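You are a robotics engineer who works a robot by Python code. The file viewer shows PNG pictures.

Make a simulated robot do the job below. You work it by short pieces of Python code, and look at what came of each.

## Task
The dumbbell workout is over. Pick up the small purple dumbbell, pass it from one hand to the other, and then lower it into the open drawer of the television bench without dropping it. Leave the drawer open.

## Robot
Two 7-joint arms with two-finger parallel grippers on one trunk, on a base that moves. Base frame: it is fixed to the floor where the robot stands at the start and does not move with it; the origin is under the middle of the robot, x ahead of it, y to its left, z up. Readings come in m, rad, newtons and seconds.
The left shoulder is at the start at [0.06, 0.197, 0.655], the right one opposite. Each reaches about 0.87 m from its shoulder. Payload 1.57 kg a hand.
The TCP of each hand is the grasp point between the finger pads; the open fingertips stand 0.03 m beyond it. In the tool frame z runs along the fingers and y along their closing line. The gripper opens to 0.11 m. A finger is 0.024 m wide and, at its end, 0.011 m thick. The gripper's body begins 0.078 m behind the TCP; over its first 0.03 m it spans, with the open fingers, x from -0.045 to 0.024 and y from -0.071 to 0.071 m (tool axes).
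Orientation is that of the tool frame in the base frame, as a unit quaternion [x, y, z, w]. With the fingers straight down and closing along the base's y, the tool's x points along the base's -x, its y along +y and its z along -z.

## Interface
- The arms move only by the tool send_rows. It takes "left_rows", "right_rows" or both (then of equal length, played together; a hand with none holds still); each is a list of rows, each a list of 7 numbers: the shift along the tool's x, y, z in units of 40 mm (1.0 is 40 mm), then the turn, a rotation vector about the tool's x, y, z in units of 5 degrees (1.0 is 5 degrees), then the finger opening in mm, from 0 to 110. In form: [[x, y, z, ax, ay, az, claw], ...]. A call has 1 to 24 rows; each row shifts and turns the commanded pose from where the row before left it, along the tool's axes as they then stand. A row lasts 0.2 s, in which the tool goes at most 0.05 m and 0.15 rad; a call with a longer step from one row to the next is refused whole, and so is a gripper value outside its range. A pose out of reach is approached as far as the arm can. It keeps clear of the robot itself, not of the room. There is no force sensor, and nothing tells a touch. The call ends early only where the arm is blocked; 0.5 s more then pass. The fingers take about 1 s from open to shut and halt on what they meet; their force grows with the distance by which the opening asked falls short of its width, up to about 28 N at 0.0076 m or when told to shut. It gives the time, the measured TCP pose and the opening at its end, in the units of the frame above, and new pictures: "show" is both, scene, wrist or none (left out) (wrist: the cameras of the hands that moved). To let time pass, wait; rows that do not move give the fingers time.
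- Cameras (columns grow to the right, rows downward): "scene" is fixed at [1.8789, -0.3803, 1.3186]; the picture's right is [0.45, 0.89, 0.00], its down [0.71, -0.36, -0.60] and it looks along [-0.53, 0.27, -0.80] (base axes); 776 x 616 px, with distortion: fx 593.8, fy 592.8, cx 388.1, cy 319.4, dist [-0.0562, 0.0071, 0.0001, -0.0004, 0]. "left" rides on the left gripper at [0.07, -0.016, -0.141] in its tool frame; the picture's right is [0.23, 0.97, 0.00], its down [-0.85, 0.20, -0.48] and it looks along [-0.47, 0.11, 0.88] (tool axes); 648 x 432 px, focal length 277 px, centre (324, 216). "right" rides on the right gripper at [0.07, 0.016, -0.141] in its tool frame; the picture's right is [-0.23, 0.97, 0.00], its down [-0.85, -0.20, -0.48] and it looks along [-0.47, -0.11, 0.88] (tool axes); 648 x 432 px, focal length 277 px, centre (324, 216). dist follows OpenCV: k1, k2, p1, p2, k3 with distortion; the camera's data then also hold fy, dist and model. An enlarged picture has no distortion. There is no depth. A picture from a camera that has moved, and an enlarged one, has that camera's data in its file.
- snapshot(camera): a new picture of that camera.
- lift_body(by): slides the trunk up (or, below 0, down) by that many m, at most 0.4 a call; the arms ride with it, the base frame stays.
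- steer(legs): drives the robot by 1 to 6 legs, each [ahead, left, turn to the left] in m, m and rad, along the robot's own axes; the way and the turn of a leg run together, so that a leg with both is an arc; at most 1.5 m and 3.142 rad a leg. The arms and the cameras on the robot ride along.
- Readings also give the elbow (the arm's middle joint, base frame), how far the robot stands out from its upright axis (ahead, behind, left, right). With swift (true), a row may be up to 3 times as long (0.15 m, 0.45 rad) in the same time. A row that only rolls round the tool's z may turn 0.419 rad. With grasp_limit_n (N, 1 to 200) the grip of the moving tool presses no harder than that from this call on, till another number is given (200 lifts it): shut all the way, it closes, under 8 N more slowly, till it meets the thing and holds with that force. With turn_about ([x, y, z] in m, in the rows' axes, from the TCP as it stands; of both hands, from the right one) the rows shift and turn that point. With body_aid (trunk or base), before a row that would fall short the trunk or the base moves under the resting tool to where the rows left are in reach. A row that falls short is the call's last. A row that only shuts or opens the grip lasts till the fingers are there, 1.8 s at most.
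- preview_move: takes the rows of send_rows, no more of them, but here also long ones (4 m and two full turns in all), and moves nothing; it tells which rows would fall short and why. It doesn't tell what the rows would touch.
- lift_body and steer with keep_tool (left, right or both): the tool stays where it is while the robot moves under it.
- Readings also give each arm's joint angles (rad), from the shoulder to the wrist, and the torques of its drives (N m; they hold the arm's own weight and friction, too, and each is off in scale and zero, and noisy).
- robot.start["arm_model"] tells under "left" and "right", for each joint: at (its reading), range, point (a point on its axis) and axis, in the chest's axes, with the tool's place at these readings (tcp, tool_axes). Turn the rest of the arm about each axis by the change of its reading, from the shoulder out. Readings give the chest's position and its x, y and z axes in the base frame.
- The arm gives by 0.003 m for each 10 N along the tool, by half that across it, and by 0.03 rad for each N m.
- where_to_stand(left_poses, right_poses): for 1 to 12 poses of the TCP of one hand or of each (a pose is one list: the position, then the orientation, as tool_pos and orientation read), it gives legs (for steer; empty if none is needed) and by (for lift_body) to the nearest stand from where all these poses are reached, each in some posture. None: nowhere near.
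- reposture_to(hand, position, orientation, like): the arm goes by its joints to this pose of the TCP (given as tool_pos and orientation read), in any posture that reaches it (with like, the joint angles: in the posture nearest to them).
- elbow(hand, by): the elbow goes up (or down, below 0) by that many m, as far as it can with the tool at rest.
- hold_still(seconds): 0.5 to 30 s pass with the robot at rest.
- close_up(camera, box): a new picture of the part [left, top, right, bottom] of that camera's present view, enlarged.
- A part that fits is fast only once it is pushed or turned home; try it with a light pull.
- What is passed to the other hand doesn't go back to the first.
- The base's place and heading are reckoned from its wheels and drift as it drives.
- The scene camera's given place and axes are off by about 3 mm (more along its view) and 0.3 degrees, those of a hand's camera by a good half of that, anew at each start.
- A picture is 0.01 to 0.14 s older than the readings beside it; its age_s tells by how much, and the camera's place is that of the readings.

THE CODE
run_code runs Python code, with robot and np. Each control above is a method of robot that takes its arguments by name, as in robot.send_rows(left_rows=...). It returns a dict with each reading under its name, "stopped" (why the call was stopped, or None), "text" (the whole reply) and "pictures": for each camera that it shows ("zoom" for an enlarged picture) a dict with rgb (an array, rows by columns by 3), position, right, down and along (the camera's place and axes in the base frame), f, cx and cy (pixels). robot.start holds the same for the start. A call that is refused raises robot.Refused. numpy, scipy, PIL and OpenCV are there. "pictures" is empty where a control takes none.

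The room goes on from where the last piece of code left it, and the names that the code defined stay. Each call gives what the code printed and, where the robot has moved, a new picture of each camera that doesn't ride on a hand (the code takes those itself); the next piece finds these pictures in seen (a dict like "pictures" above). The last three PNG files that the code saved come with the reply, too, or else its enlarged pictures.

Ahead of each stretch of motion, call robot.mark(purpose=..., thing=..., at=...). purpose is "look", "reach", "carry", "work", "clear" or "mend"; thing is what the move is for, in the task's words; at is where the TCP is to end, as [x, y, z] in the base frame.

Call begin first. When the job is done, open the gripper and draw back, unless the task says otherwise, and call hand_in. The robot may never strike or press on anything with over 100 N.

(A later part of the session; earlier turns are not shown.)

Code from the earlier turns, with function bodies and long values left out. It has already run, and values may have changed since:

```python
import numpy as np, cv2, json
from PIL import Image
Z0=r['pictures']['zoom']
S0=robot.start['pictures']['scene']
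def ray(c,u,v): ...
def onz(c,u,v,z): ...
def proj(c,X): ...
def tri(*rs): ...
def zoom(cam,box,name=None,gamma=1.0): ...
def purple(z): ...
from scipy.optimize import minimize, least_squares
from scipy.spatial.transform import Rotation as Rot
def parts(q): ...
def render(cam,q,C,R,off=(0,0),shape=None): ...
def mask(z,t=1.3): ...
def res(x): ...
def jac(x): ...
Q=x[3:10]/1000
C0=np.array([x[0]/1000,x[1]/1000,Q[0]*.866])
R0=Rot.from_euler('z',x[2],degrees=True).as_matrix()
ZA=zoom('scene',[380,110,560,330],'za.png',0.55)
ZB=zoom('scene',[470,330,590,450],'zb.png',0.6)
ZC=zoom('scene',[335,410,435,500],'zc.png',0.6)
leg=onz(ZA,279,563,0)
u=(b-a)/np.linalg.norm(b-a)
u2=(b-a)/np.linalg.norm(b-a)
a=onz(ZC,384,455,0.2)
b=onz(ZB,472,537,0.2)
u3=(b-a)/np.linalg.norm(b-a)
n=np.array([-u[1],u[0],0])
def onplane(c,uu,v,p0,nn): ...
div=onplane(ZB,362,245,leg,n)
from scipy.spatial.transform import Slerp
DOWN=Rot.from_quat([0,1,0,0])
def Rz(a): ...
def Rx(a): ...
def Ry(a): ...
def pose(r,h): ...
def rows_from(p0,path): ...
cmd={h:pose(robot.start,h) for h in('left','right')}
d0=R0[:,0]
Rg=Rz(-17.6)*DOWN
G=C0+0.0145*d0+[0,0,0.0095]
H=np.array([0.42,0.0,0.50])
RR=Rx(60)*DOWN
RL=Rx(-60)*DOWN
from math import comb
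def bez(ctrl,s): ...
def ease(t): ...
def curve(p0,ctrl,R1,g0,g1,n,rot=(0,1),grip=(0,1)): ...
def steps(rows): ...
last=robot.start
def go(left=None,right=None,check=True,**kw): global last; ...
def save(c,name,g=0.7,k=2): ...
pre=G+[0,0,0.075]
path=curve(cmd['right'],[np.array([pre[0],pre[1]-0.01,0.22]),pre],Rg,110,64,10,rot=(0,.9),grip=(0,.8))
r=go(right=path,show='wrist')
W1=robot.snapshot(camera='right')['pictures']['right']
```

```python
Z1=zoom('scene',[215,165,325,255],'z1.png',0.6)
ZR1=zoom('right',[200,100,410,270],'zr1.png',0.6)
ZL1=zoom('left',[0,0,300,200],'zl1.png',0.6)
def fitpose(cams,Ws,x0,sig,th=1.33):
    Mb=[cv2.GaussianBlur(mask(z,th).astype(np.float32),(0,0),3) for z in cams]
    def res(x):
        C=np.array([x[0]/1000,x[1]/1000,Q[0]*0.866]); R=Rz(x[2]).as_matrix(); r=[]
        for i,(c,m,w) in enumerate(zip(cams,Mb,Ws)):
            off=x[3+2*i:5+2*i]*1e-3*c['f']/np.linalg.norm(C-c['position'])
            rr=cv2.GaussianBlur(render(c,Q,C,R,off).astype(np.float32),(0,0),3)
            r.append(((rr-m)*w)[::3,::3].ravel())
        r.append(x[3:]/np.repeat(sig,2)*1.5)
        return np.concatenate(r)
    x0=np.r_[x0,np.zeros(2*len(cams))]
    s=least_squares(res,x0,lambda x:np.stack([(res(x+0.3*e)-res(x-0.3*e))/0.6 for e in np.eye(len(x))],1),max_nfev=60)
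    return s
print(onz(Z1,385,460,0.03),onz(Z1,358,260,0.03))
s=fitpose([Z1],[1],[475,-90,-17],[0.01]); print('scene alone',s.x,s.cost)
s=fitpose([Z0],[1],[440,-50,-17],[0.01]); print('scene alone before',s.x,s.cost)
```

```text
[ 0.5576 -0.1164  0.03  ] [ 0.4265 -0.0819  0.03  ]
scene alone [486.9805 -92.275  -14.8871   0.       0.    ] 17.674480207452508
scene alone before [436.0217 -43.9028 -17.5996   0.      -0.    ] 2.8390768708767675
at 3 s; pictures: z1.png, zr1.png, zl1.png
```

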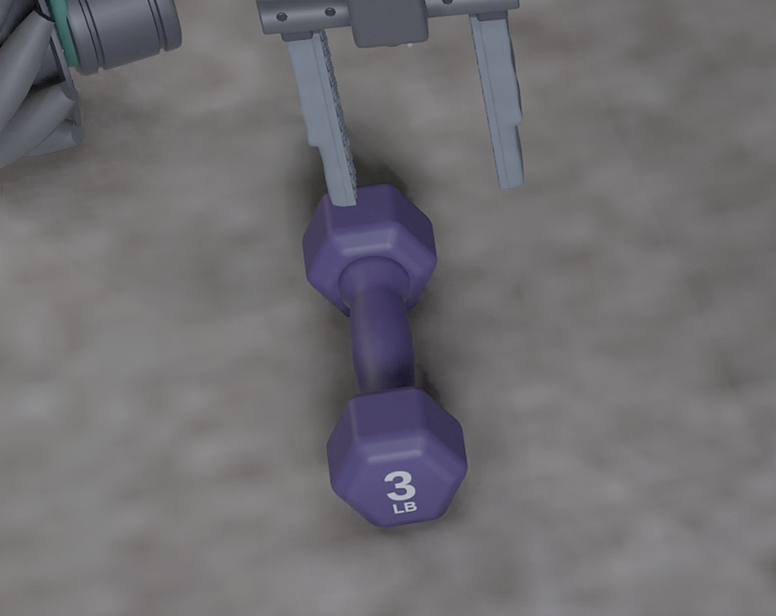

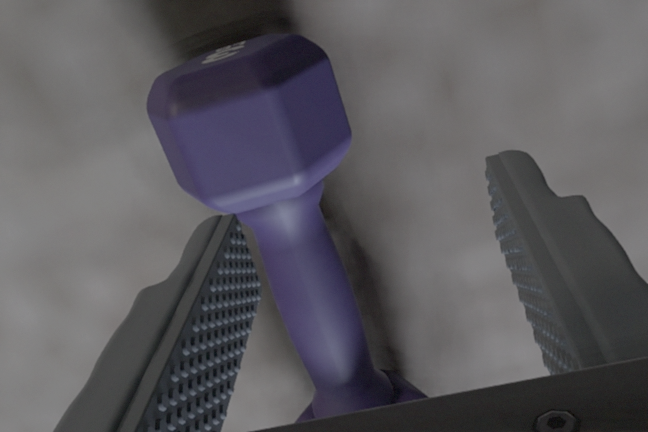

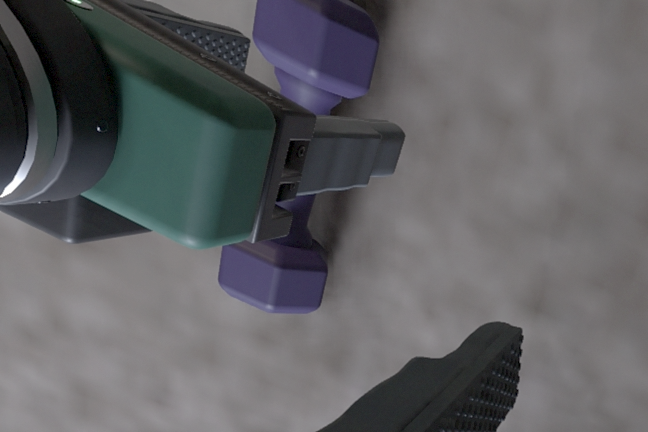

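```python
WR=np.ones(ZR1['rgb'].shape[:2]); 
yy,xx=np.mgrid[:432,:648]
WR[yy>432-(xx-250)*(432-357)/(648-250)-8]=0
cv2.fillConvexPoly(WR,np.array([[210,208],[245,208],[270,300],[225,432],[50,432]]),0)
W1s=np.ones(Z1['rgb'].shape[:2]); W1s[:212,320:365]=0
s=fitpose([ZR1],[WR],[490,-100,-15],[0.01]); print('wrist alone',s.x,s.cost)
x=s.x; C1=np.array([x[0]/1000,x[1]/1000,Q[0]*.866]); yaw1=x[2]
s2=fitpose([Z1,ZR1],[W1s,WR],[490,-100,-15],[8,1.5]); print('both',s2.x,s2.cost)
def outline(c,C,R,off=(0,0),g=.6,q=None):
    m=render(c,Q if q is None else q,C,R,off)
    im=(255*(c['rgb']/255.)**g).astype(np.uint8).copy()
    cs,_=cv2.findContours((m>.5).astype(np.uint8),cv2.RETR_LIST,cv2.CHAIN_APPROX_NONE); cv2.drawContours(im,cs,-1,(255,255,0),1)
    return im
ims=[outline(c,C1,Rz(yaw1).as_matrix()) for c in (ZR1,ZL1)]
# fingertip check
p,R=pose(last,'right')
for sy in(-1,1):
  for sx in(-1,1):
    X=p+R.apply([sx*.012,sy*.0321,.03])
    for im,c in zip(ims,(ZR1,ZL1)):
        cv2.circle(im,tuple(int(v) for v in proj(c,X)[0]),2,(255,0,0),-1)
    print(sx,sy,proj(Z1,X))
Image.fromarray(np.hstack(ims)).save('m.png')
```

```text
wrist alone [ 490.7916 -101.7777  -14.8368   -0.        0.    ] 22.971791649281066
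both [ 490.4736 -101.0802  -14.7608    7.3261   -5.3495   -0.36      0.6785] 26.908248232180945
-1 -1 [[343.7924 211.5415]]
1 -1 [[341.7423 176.8573]]
-1 1 [[484.8016 196.2456]]
1 1 [[481.677 161.799]]
at 3 s; pictures: m.png
```

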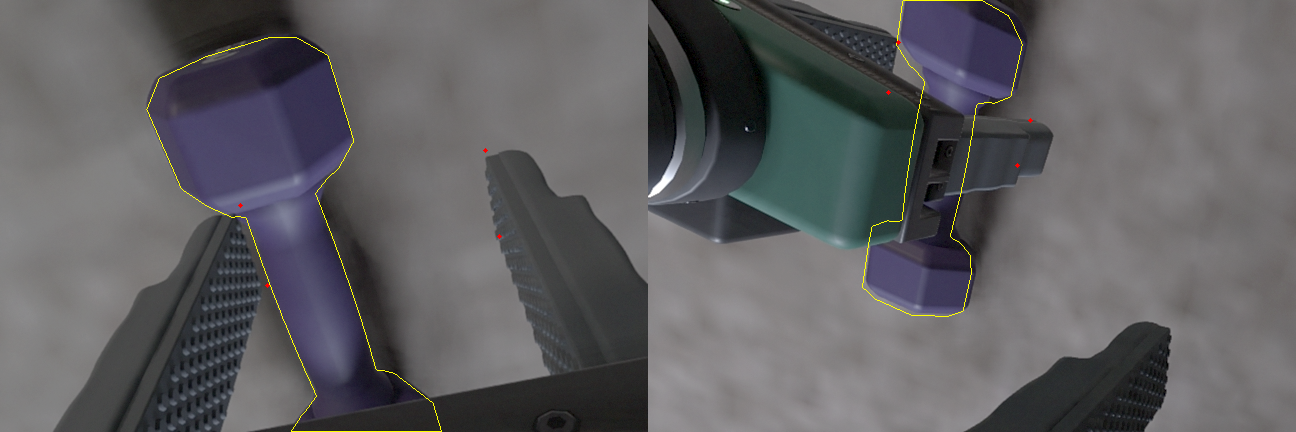

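```python
C1=np.array([0.4903,-0.1013,0.0266]); yaw1=-14.8; d1=Rz(yaw1).apply([1,0,0])
Rg=Rz(yaw1)*DOWN
G=C1+0.0140*d1; G[2]=0.0340
robot.mark(purpose='reach',thing='small purple dumbbell',at=G.tolist())
path=curve(cmd['right'],[np.r_[G[:2],0.112],np.r_[G[:2],0.108],G],Rg,64,64,8,rot=(0,.6))
r=go(right=path)
ZR2=zoom('right',[200,100,450,290],'zr2.png',0.6)
Z2=zoom('scene',[215,165,325,255],'z2.png',0.6)
ZL2=zoom('left',[0,0,300,200],'zl2.png',0.6)
```

```text
steps {'right_rows': (np.float64(0.024), np.float64(0.015))}
time: 5.0
left_tool_pos: [0.4935, 0.1543, 0.2946]
left_orientation: [0.0, 1.0, 0.0, -0.001]
left_gripper_width: 0.1103
left_joint angles: [-0.143, 0.953, -0.052, 1.761, 0.101, 0.429, 0.021]
left_joint torques: [-0.94, -12.65, 0.22, -4.44, -0.06, 0.15, 0.16]
left_elbow: [0.334, 0.1619, 0.8109]
right_tool_pos: [0.5037, -0.1041, 0.0362]
right_orientation: [0.13, 0.992, 0.001, 0.001]
right_gripper_width: 0.0642
right_joint angles: [-0.312, 1.808, -0.185, 0.923, 0.436, 0.44, 0.218]
right_joint torques: [-0.04, -17.51, -1.58, -3.69, 0.03, -0.16, -0.06]
right_elbow: [0.3414, -0.1112, 0.5494]
right joints allow a turn about the tool's z of: [1.571, -4.014]
trunk travel left (down, up): [-0.15, 0.84]
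robot x, y, heading: [-0.0053, 0.0023, 0.002]
stands out: [0.552, 0.326, 0.292, 0.296]
chest position: [0.0018, 0.0003, 0.6541]
chest axes: [[1.0, 0.0, -0.0029], [0.0, 1.0, -0.0002], [0.0029, 0.0002, 1.0]]
left off mm [ 0.4  0.1 -0.4] deg [0. 0. 0.]
right off mm [-0.1355  0.7762  2.2   ] deg [ 0.0988 -0.1283 -0.1319]
at 5 s; pictures: scene, zr2.png, z2.png, zl2.png
```

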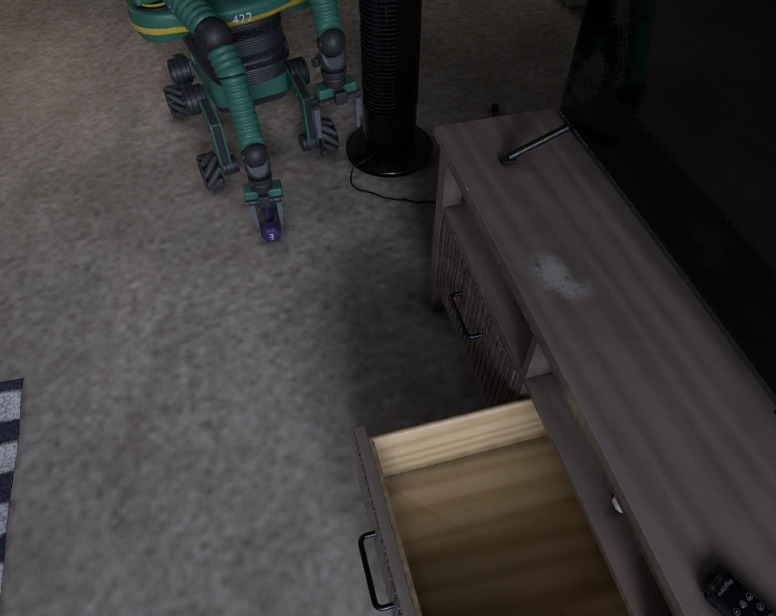

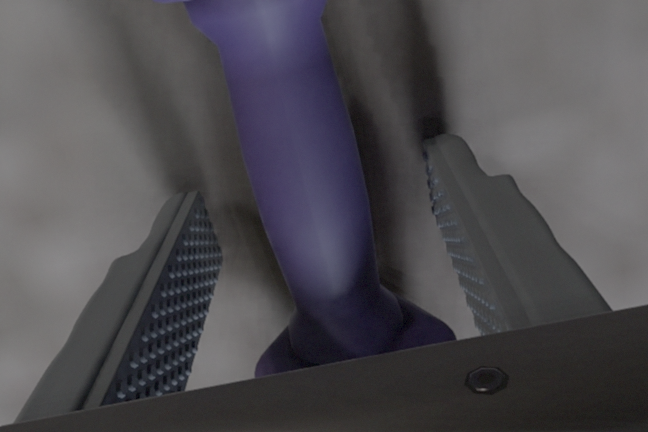

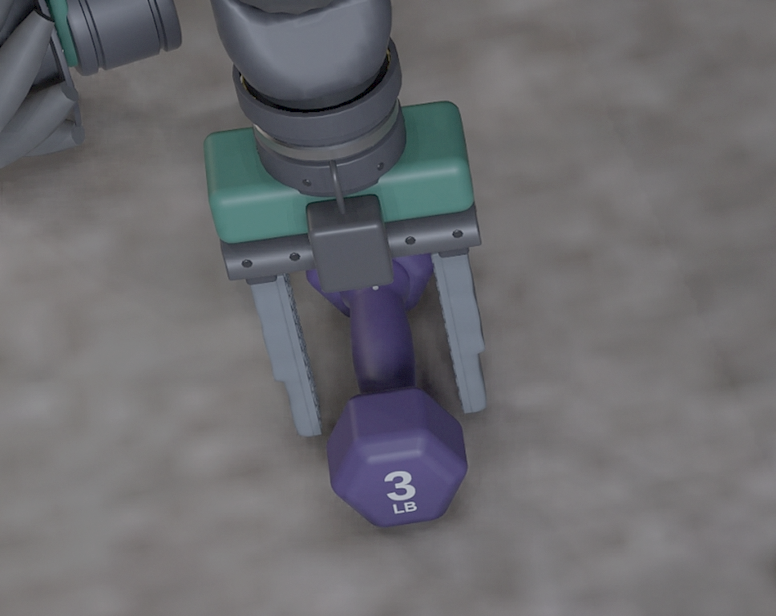

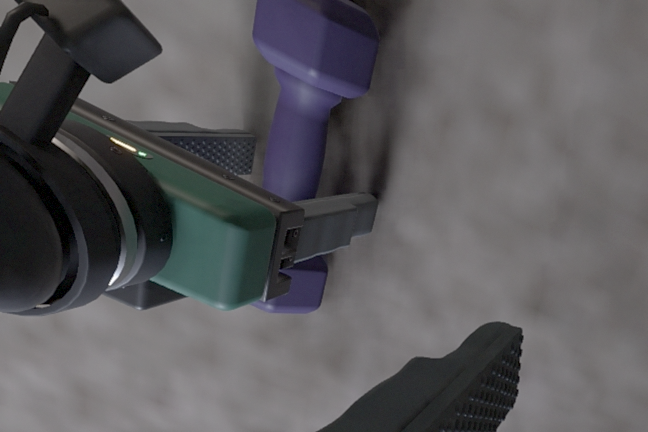

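```python
BOXR=[130,0,535,270]
ZR3=zoom('right',BOXR)
yy,xx=np.mgrid[:432,:648]
Wb=(yy< (280-(xx/1.6+130-250)*0.181)*1.6-12).astype(float)
s=fitpose([ZR3],[Wb],[490,-101,-15],[0.01]); print('wrist alone',s.x,s.cost)
C2=np.array([s.x[0]/1000,s.x[1]/1000,.0266])
p,R=pose(last,'right'); print('centre in tool',R.inv().apply(C2-p))
im=outline(ZR3,C2,Rz(s.x[2]).as_matrix()); im[Wb==0]//=2
Image.fromarray(im).resize((1296,864)).save('m.png')
# from the left camera: finger edges and dumbbell along its axis
ZL3=zoom('left',[90,10,200,150],'zl3.png',0.6)
print({a:b for a,b in ZL3.items() if a in('f','cx','cy')})
s=fitpose([ZL2],[(yy<180)|(yy>262)&(xx>290)],[490,-101,-15],[0.01]); print('left alone',s.x,s.cost)
for uv in((372,194),(370,231)):
    X=onplane(ZL2,*uv,p+R.apply([0,.043,0]),R.apply([0,1,0])); print('tip corner in tool',R.inv().apply(X-p))
print('centre by left cam in tool',R.inv().apply(np.array([s.x[0]/1000,s.x[1]/1000,.0266])-p))
```

```text
wrist alone [ 489.7418 -100.692   -14.7572    0.        0.    ] 17.071710177951058
centre in tool [ 0.0144 -0.0003  0.0096]
{'f': 855.9, 'cx': 876.3, 'cy': 635.7}
left alone [ 487.5066 -101.6282  -18.0583   -0.       -0.    ] 71.63034988177958
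tip corner in tool [0.0169 0.043  0.0196]
tip corner in tool [-0.0095  0.043   0.03  ]
centre by left cam in tool [ 0.0163 -0.0018  0.0096]
at 5 s; pictures: m.png, zl3.png
```

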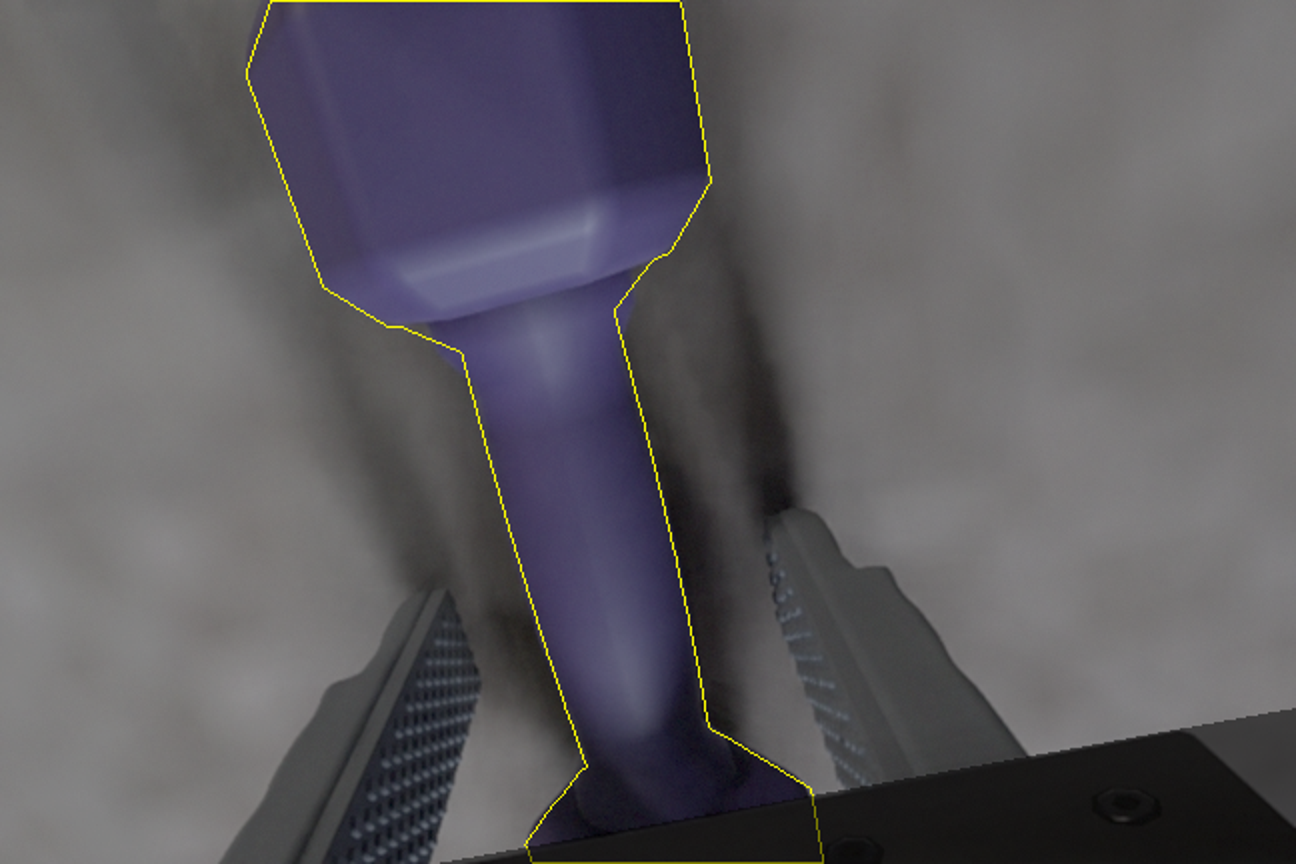

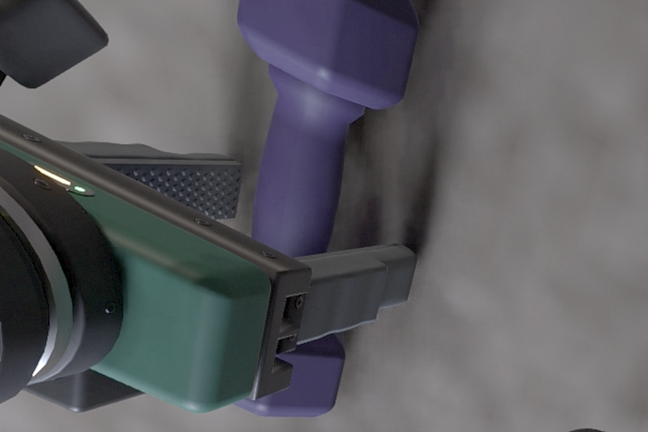

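```python
robot.mark(purpose='reach',thing='small purple dumbbell',at=G.tolist())
r=go(right=[(*cmd['right'],0)],check=False)
r_closed=r
ZR4=zoom('right',BOXR)
if 0.02<r['right_gripper_width']<0.032:
    up=cmd['right'][0]+[0,0,0.035]
    robot.mark(purpose='carry',thing='small purple dumbbell',at=up.tolist())
    r=go(right=curve(cmd['right'],[up],Rg,0,0,5))
    ZR5=zoom('right',BOXR)
    Image.fromarray((255*(np.hstack([ZR3['rgb'],ZR4['rgb'],ZR5['rgb']])/255.)**.6).astype(np.uint8)).save('m.png')
    Z3=zoom('scene',[215,155,325,245],'z3.png',0.6)
    ZL4=zoom('left',[0,0,300,200],'zl4.png',0.6)
```

```text
steps {'right_rows': (np.float64(0.0), np.float64(0.0))}
time: 5.7
left_tool_pos: [0.4935, 0.1543, 0.2945]
left_orientation: [0.0, 1.0, 0.0, -0.001]
left_gripper_width: 0.1103
left_joint angles: [-0.143, 0.955, -0.052, 1.759, 0.101, 0.429, 0.021]
left_joint torques: [-0.84, -13.0, 0.15, -4.15, -0.07, 0.08, 0.15]
left_elbow: [0.334, 0.1619, 0.8109]
right_tool_pos: [0.5039, -0.1032, 0.0367]
right_orientation: [0.13, 0.992, 0.0, 0.002]
right_gripper_width: 0.0266
right_joint angles: [-0.316, 1.806, -0.187, 0.929, 0.438, 0.435, 0.22]
right_joint torques: [1.1, -18.11, -2.72, -3.82, -0.27, -0.41, -0.18]
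right_elbow: [0.3391, -0.1155, 0.5477]
right joints allow a turn about the tool's z of: [1.571, -4.014]
trunk travel left (down, up): [-0.15, 0.84]
robot x, y, heading: [-0.0053, 0.0023, 0.002]
stands out: [0.551, 0.326, 0.292, 0.296]
chest position: [0.0018, 0.0004, 0.654]
chest axes: [[1.0, 0.0, -0.0029], [0.0, 1.0, -0.0002], [0.0029, 0.0002, 1.0]]
left off mm [ 0.4  0.1 -0.5] deg [0. 0. 0.]
right off mm [0.0645 1.6762 2.7   ] deg [-0.0295 -0.2272 -0.1319]
steps {'right_rows': (np.float64(0.0104), np.float64(0.0))}
time: 7.1
left_tool_pos: [0.4947, 0.1536, 0.2932]
left_orientation: [0.0, 1.0, 0.0, -0.001]
left_gripper_width: 0.1103
left_joint angles: [-0.143, 0.953, -0.052, 1.761, 0.101, 0.429, 0.021]
left_joint torques: [-0.92, -13.21, 0.21, -4.03, -0.1, 0.07, 0.15]
left_elbow: [0.334, 0.1619, 0.8109]
right_tool_pos: [0.5034, -0.1044, 0.0709]
right_orientation: [0.13, 0.991, 0.0, 0.002]
right_gripper_width: 0.0266
right_joint angles: [-0.316, 1.663, -0.162, 1.119, 0.435, 0.382, 0.187]
right_joint torques: [-0.49, -23.11, -2.65, -5.7, -0.02, 0.11, 0.03]
right_elbow: [0.3542, -0.1071, 0.5934]
right joints allow a turn about the tool's z of: [1.222, -4.014]
trunk travel left (down, up): [-0.15, 0.84]
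robot x, y, heading: [-0.0053, 0.0023, 0.002]
stands out: [0.551, 0.326, 0.292, 0.296]
chest position: [0.0021, -0.0002, 0.6538]
chest axes: [[1.0, 0.0, -0.0044], [0.0, 1.0, 0.0001], [0.0044, -0.0001, 1.0]]
left off mm [ 1.6 -0.6 -1.8] deg [0. 0. 0.]
right off mm [-0.4355  0.4762  1.9   ] deg [-0.0295 -0.2274 -0.1468]
at 7 s; pictures: scene, m.png, z3.png, zl4.png
```

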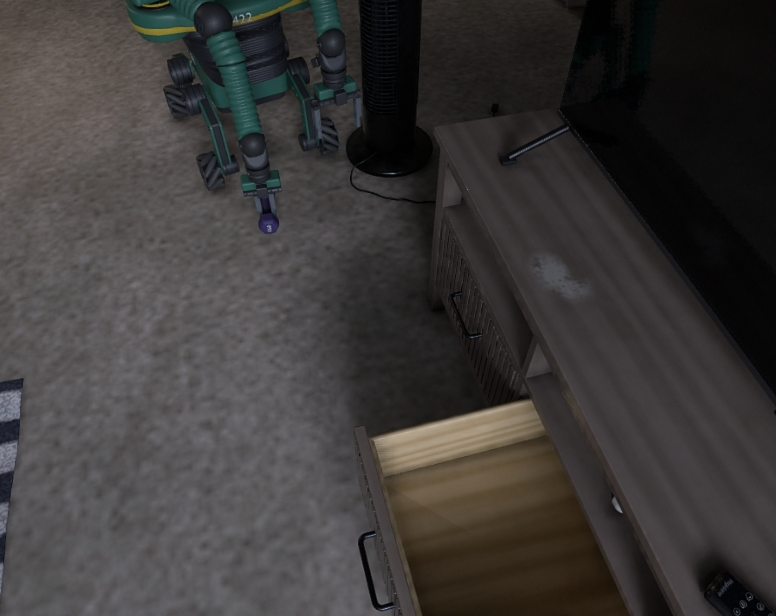

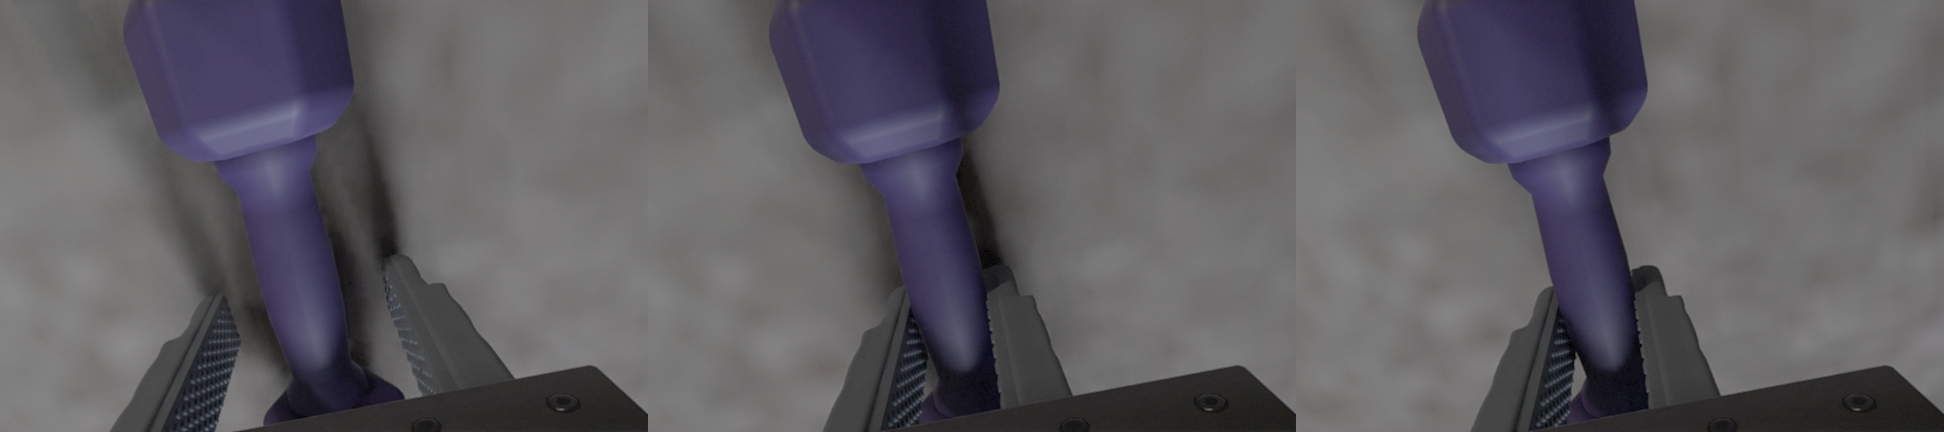

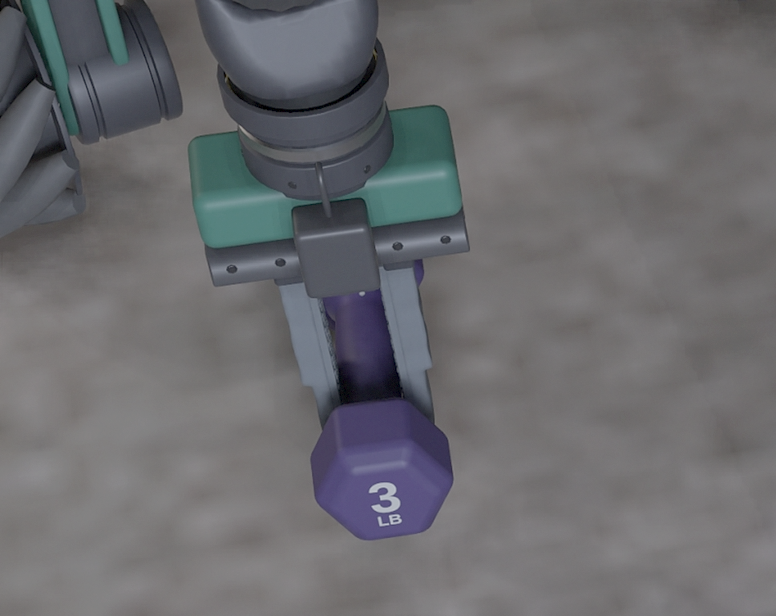

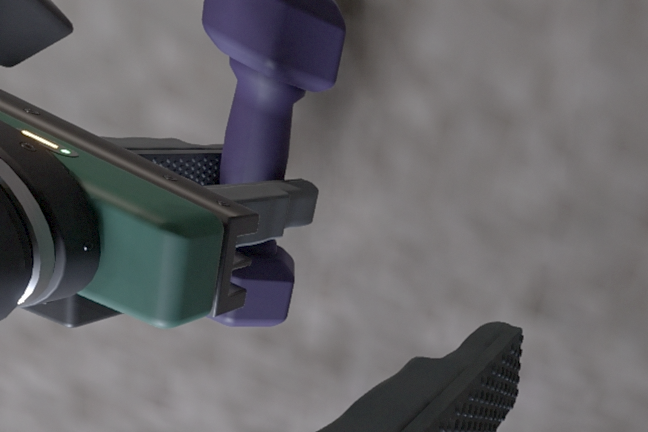

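```python
H=np.array([0.42,0.0,0.50])
cR=np.array([0.0144,0,0.010])
pr=H-RR.apply(cR)
pl=np.array([0.41,0.17,0.50])
robot.mark(purpose='carry',thing='small purple dumbbell',at=pr.tolist())
p0=cmd['right'][0]
pathR=curve(cmd['right'],[p0+[-0.02,0,0.18],pr+[0,-0.04,-0.1],pr],RR,0,0,18,rot=(0.1,1))
pathL=curve(cmd['left'],[pl],cmd['left'][1],110,110,12); pathL+= [pathL[-1]]*6
r=go(left=pathL,right=pathR)
ZR6=zoom('right',BOXR)
Image.fromarray((255*(np.hstack([ZR5['rgb'],ZR6['rgb']])/255.)**.6).astype(np.uint8)).save('m.png')
WL=robot.snapshot(camera='left')['pictures']['left']; save(WL,'wl.png')
WRr=robot.snapshot(camera='right')['pictures']['right']; save(WRr,'wr.png')
```

```text
steps {'left_rows': (np.float64(0.0275), np.float64(0.0)), 'right_rows': (np.float64(0.0378), np.float64(0.099))}
time: 11.9
left_tool_pos: [0.41, 0.1695, 0.4998]
left_orientation: [0.0, 1.0, 0.0, -0.001]
left_gripper_width: 0.1103
left_joint angles: [-0.173, 0.255, -0.101, 2.14, 0.037, 0.749, 0.049]
left_joint torques: [-0.94, -7.92, 0.34, -6.02, -0.11, 0.17, 0.14]
left_elbow: [0.1693, 0.1804, 0.9483]
right_tool_pos: [0.4325, -0.0083, 0.5053]
right_orientation: [-0.002, 0.866, 0.499, 0.001]
right_gripper_width: 0.0266
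right_joint angles: [0.859, 0.904, 0.979, 2.093, 0.59, 0.621, -0.597]
right_joint torques: [-0.35, -12.61, 8.61, -4.73, 1.95, 2.36, 0.23]
right_elbow: [0.2513, -0.3722, 0.8341]
left joints allow a turn about the tool's z of: [4.014, -2.094]
right joints allow a turn about the tool's z of: [4.014, -3.84]
trunk travel left (down, up): [-0.15, 0.84]
robot x, y, heading: [-0.0053, 0.0023, 0.002]
stands out: [0.488, 0.326, 0.292, 0.449]
chest position: [0.0028, -0.0003, 0.6558]
chest axes: [[1.0, 0.0, -0.0033], [0.0, 1.0, 0.0006], [0.0033, -0.0006, 1.0]]
left off mm [ 0.  -0.5 -0.2] deg [0. 0. 0.]
right off mm [-1.9     0.3603  0.3   ] deg [-0.0978 -0.2139  0.1413]
at 12 s; pictures: scene, m.png, wl.png, wr.png
```

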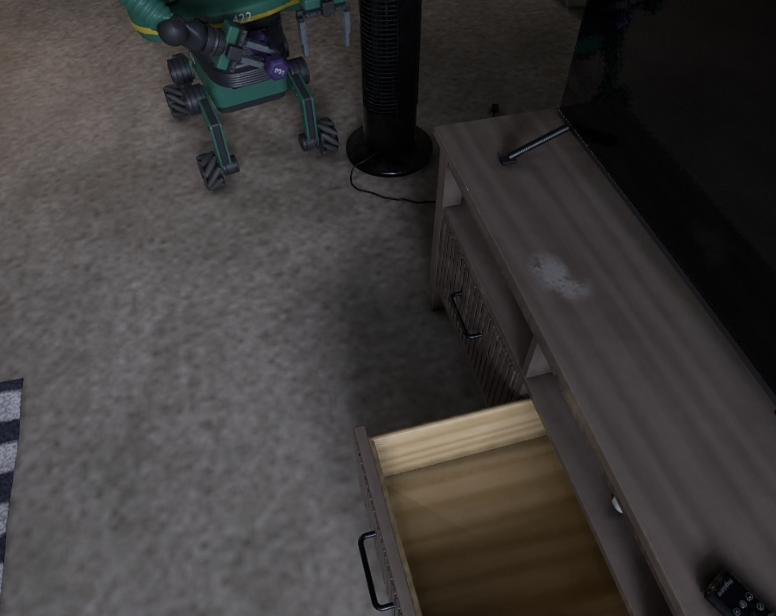

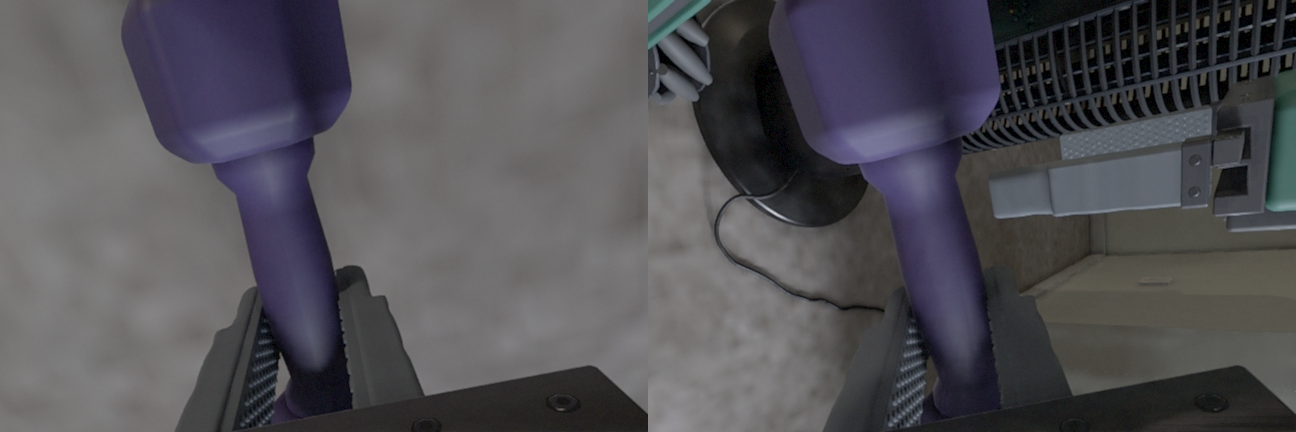

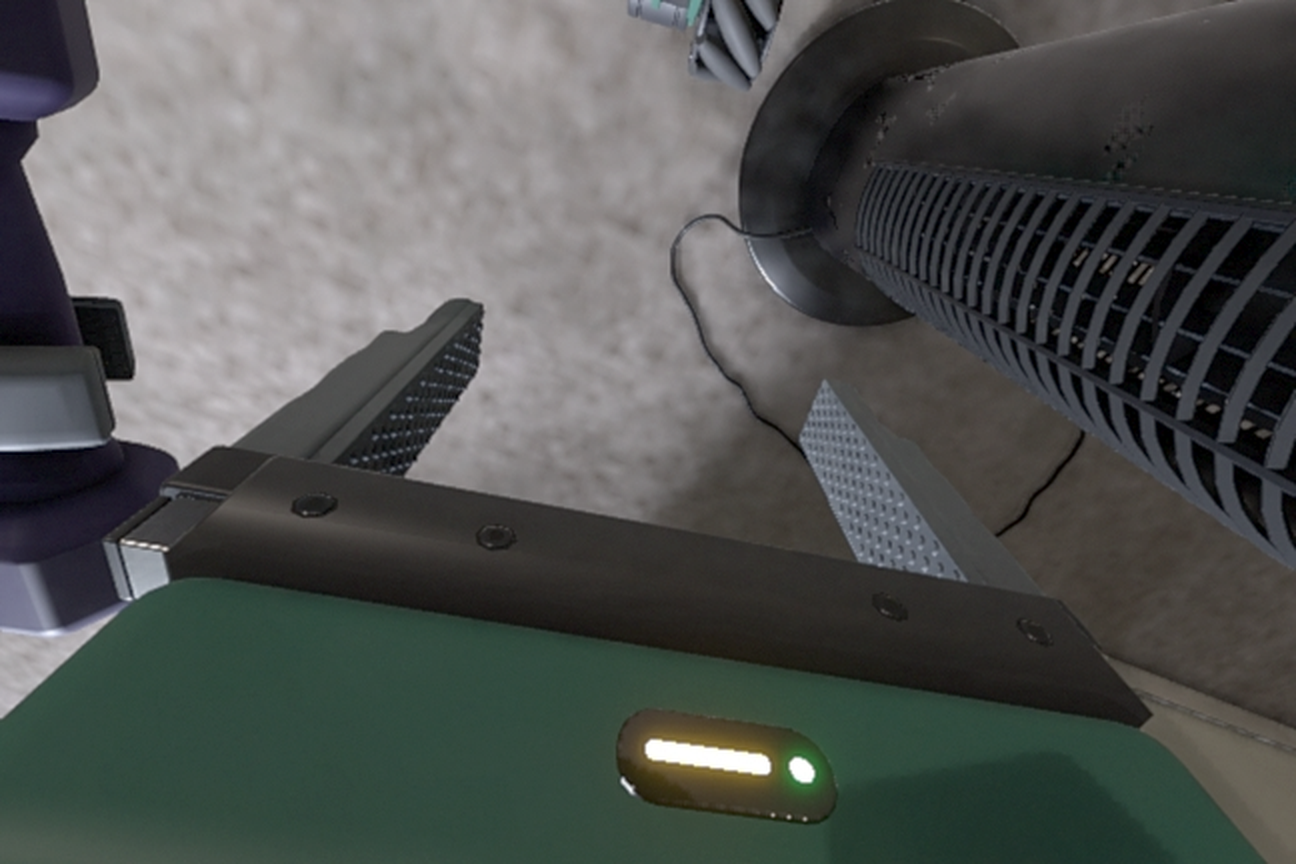

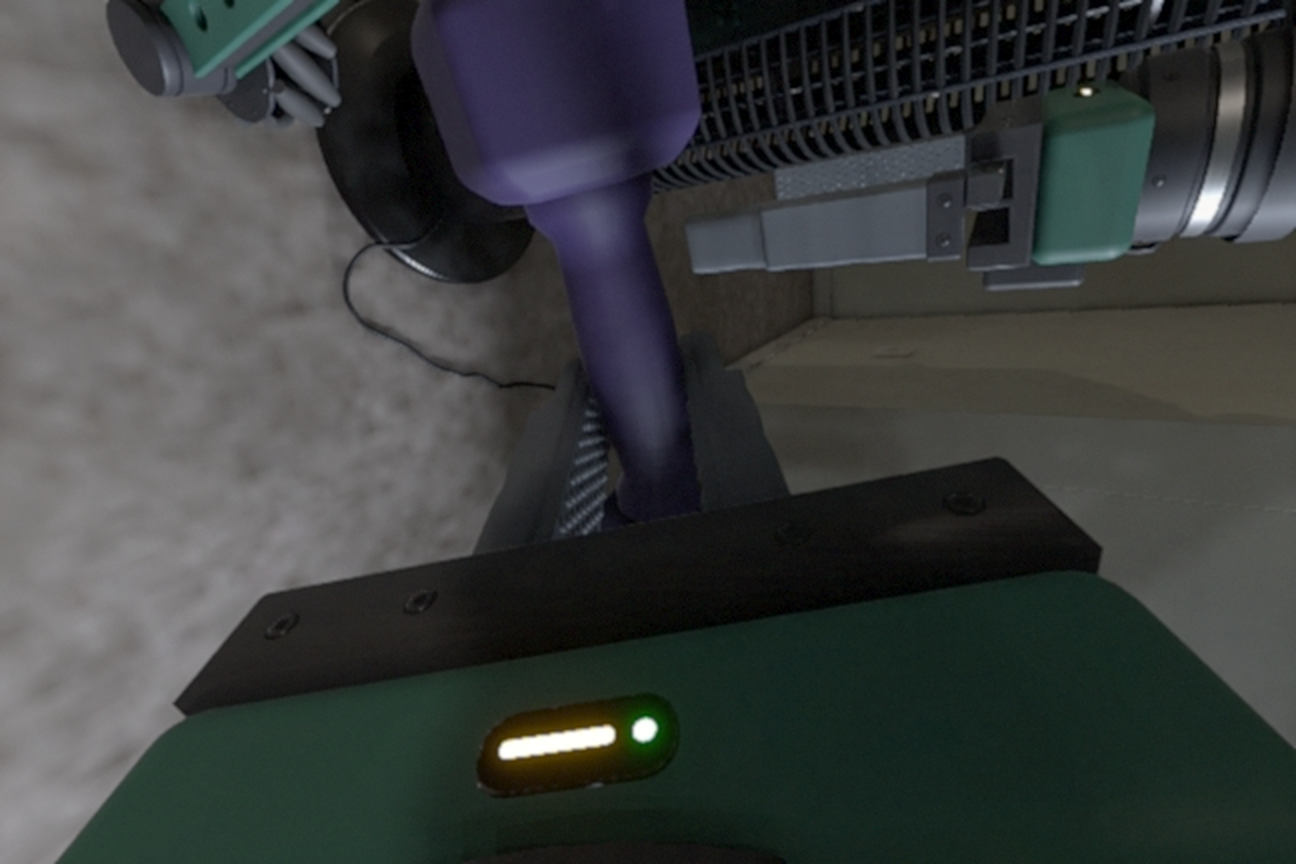

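```python
print('wheel',onz(WL,375,44,.075),'fan edge',onz(WL,370,95,.015),'cord',onz(WL,336,130,0))
def legend(p,leg):
    a,l,t=leg; k=np.sinc(t/2/np.pi); th=p[2]+t/2
    return np.array([p[0]+k*(a*np.cos(th)-l*np.sin(th)),p[1]+k*(a*np.sin(th)+l*np.cos(th)),p[2]+t])
b0=np.array(last['robot x, y, heading']); goal=np.array([1.000,-0.240,-0.209])
l1=[0.25,-0.08,goal[2]-b0[2]]; b1=legend(b0,l1)
dd=Rot.from_euler('z',-b1[2]).apply(np.r_[goal[:2]-b1[:2],0]); l2=[dd[0],dd[1],0.0]
print(l1,l2,legend(b1,l2))
before=last
at=Rot.from_euler('z',goal[2]-b0[2]).apply(cmd['right'][0]-np.r_[b0[:2],0])+np.r_[goal[:2],0]
robot.mark(purpose='carry',thing='small purple dumbbell',at=at.tolist())
r=robot.steer(legs=[[float(v) for v in l1],[float(v) for v in l2]]); last=r
print(r['text'])
ZR7=zoom('right',BOXR)
Image.fromarray((255*(np.hstack([ZR5['rgb'],ZR7['rgb']])/255.)**.6).astype(np.uint8)).save('m.png')
WL2=robot.snapshot(camera='left')['pictures']['left']; save(WL2,'wl.png',.6)
WR2=robot.snapshot(camera='right')['pictures']['right']; save(WR2,'wr.png',.6)
```

```text
wheel [0.2852 0.2324 0.075 ] fan edge [0.3682 0.2589 0.015 ] cord [0.4557 0.2089 0.    ]
[0.25, -0.08, np.float64(-0.211)] [np.float64(0.7771385665903372), np.float64(0.024684551268976528), 0.0] [ 1.    -0.24  -0.209]
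time: 17.6
left_tool_pos: [1.4349, -0.1549, 0.5006]
left_orientation: [0.096, 0.995, 0.0, -0.001]
left_gripper_width: 0.1103
left_joint angles: [-0.173, 0.255, -0.101, 2.14, 0.037, 0.749, 0.049]
left_joint torques: [-0.96, -7.51, 0.31, -5.68, -0.11, 0.0, 0.17]
left_elbow: [1.2021, -0.0966, 0.9485]
right_tool_pos: [1.4246, -0.3326, 0.507]
right_orientation: [0.081, 0.863, 0.497, 0.049]
right_gripper_width: 0.0266
right_joint angles: [0.857, 0.902, 0.979, 2.093, 0.59, 0.62, -0.597]
right_joint torques: [0.12, -12.44, 8.81, -4.35, 2.09, 2.16, 0.17]
right_elbow: [1.1775, -0.6541, 0.8354]
trunk travel left (down, up): [-0.152, 0.838]
robot x, y, heading: [0.9994, -0.2434, -0.19]
stands out: [0.488, 0.33, 0.293, 0.449]
chest position: [1.0035, -0.2423, 0.6558]
chest axes: [[0.9815, -0.1914, -0.003], [0.1914, 0.9815, 0.0006], [0.0028, -0.0011, 1.0]]
at 18 s; pictures: scene, m.png, wl.png, wr.png
```

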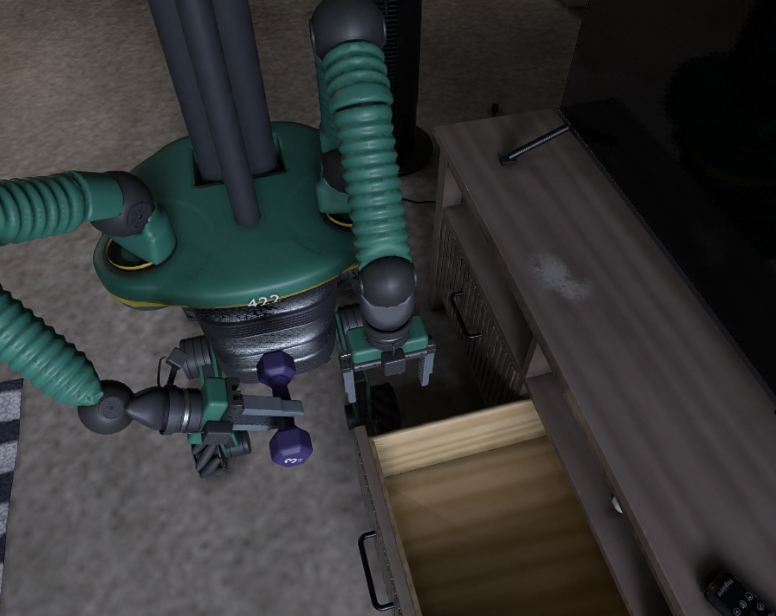

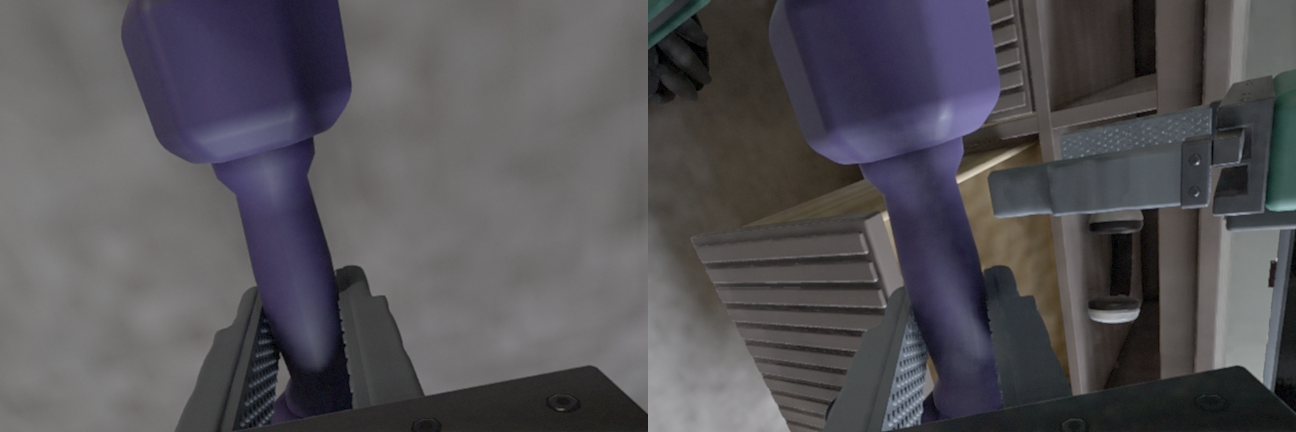

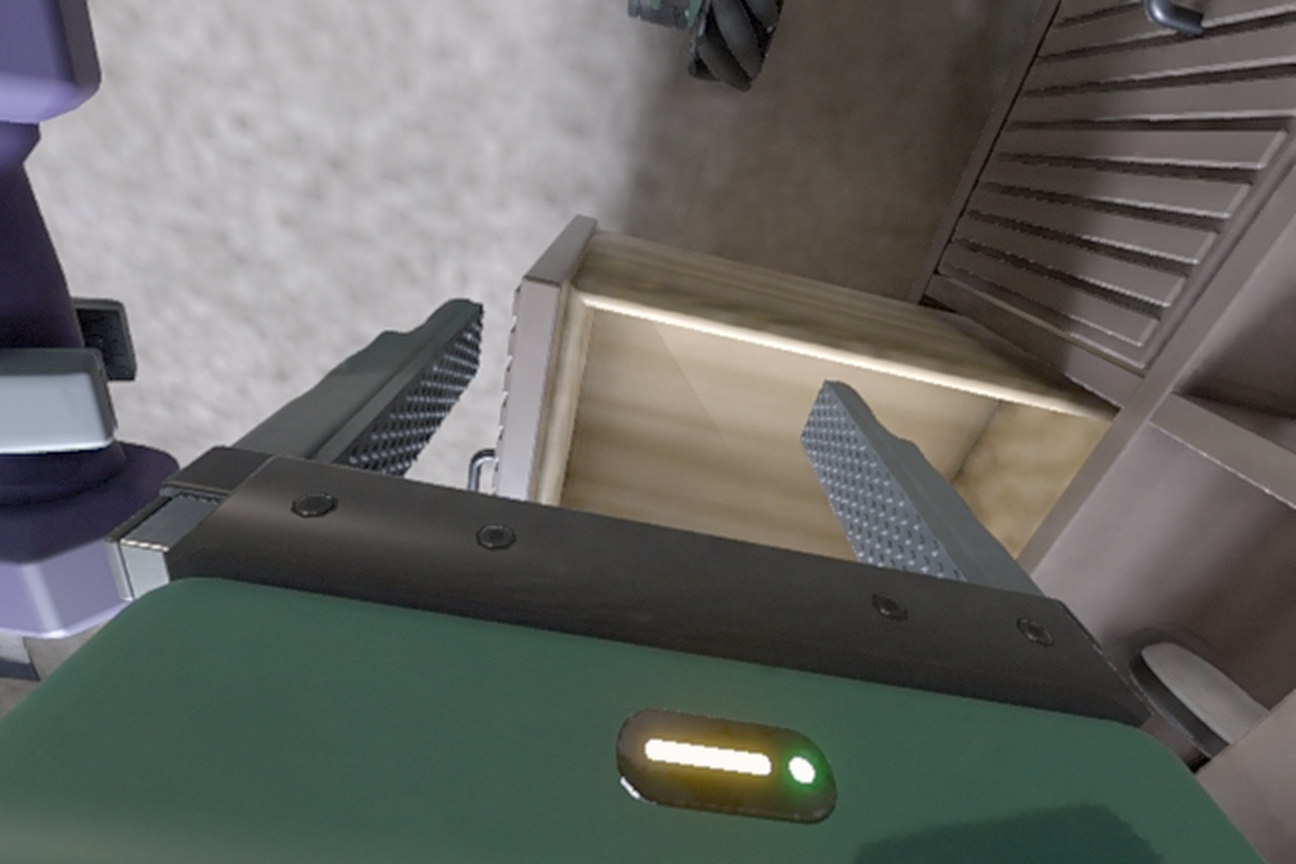

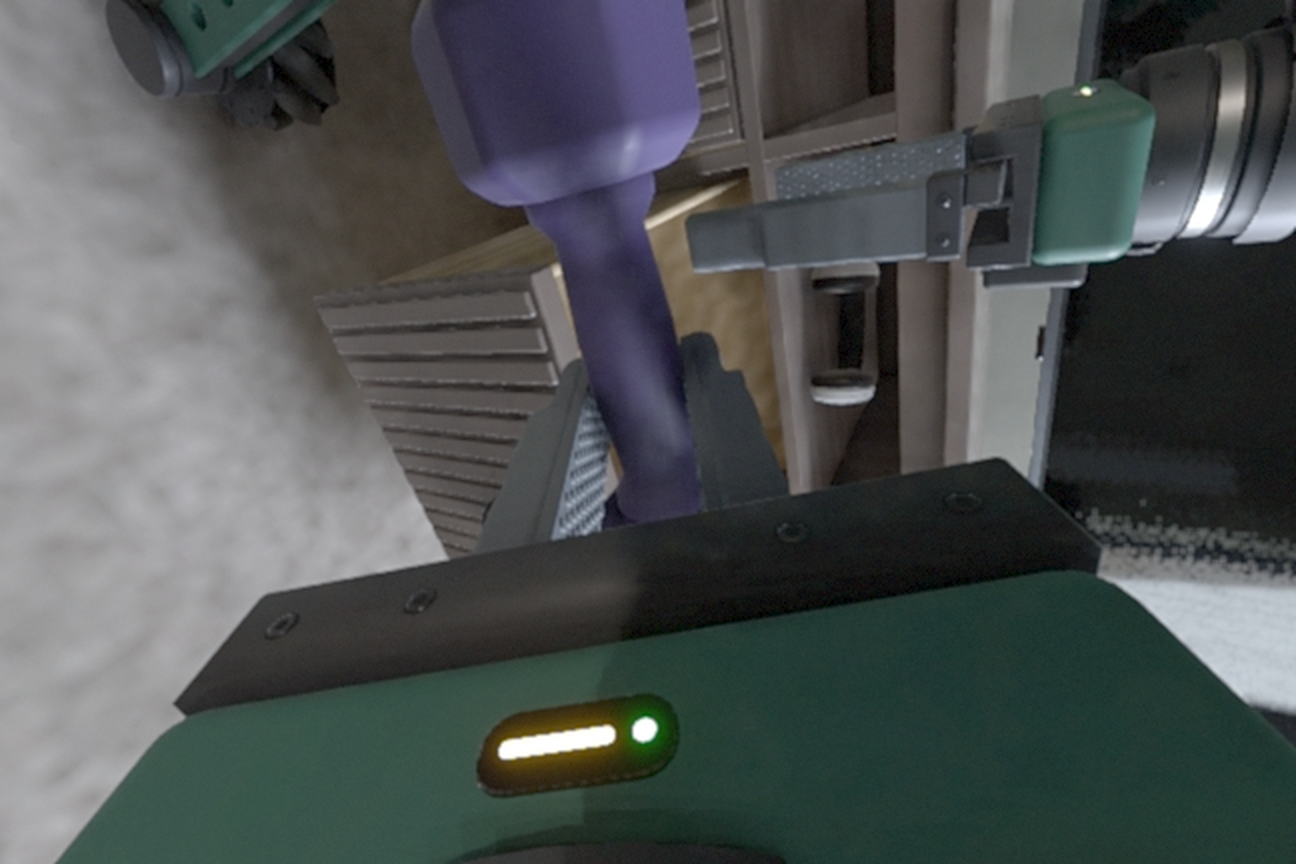

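```python
for h in cmd: cmd[h]=pose(last,h)
ZL5=zoom('left',[230,90,440,260],'zl5.png',.7)
ZL6=zoom('left',[420,130,648,330],'zl6.png',.7)
Z4=zoom('scene',[220,335,450,480],'z4.png',.6)
for z in (ZL5,ZL6,Z4): print({a:b for a,b in z.items() if a in('f','cx','cy','position')})
```

```text
{'position': array([ 1.3635, -0.1568,  0.6429]), 'f': 704.8, 'cx': 296.0, 'cy': 320.2}
{'position': array([ 1.3635, -0.1568,  0.6429]), 'f': 599.1, 'cx': -51.8, 'cy': 185.8}
{'position': array([ 1.8789, -0.3803,  1.3186]), 'f': 1988.8, 'cx': 567.4, 'cy': 9.8}
at 18 s; pictures: zl5.png, zl6.png, z4.png
```

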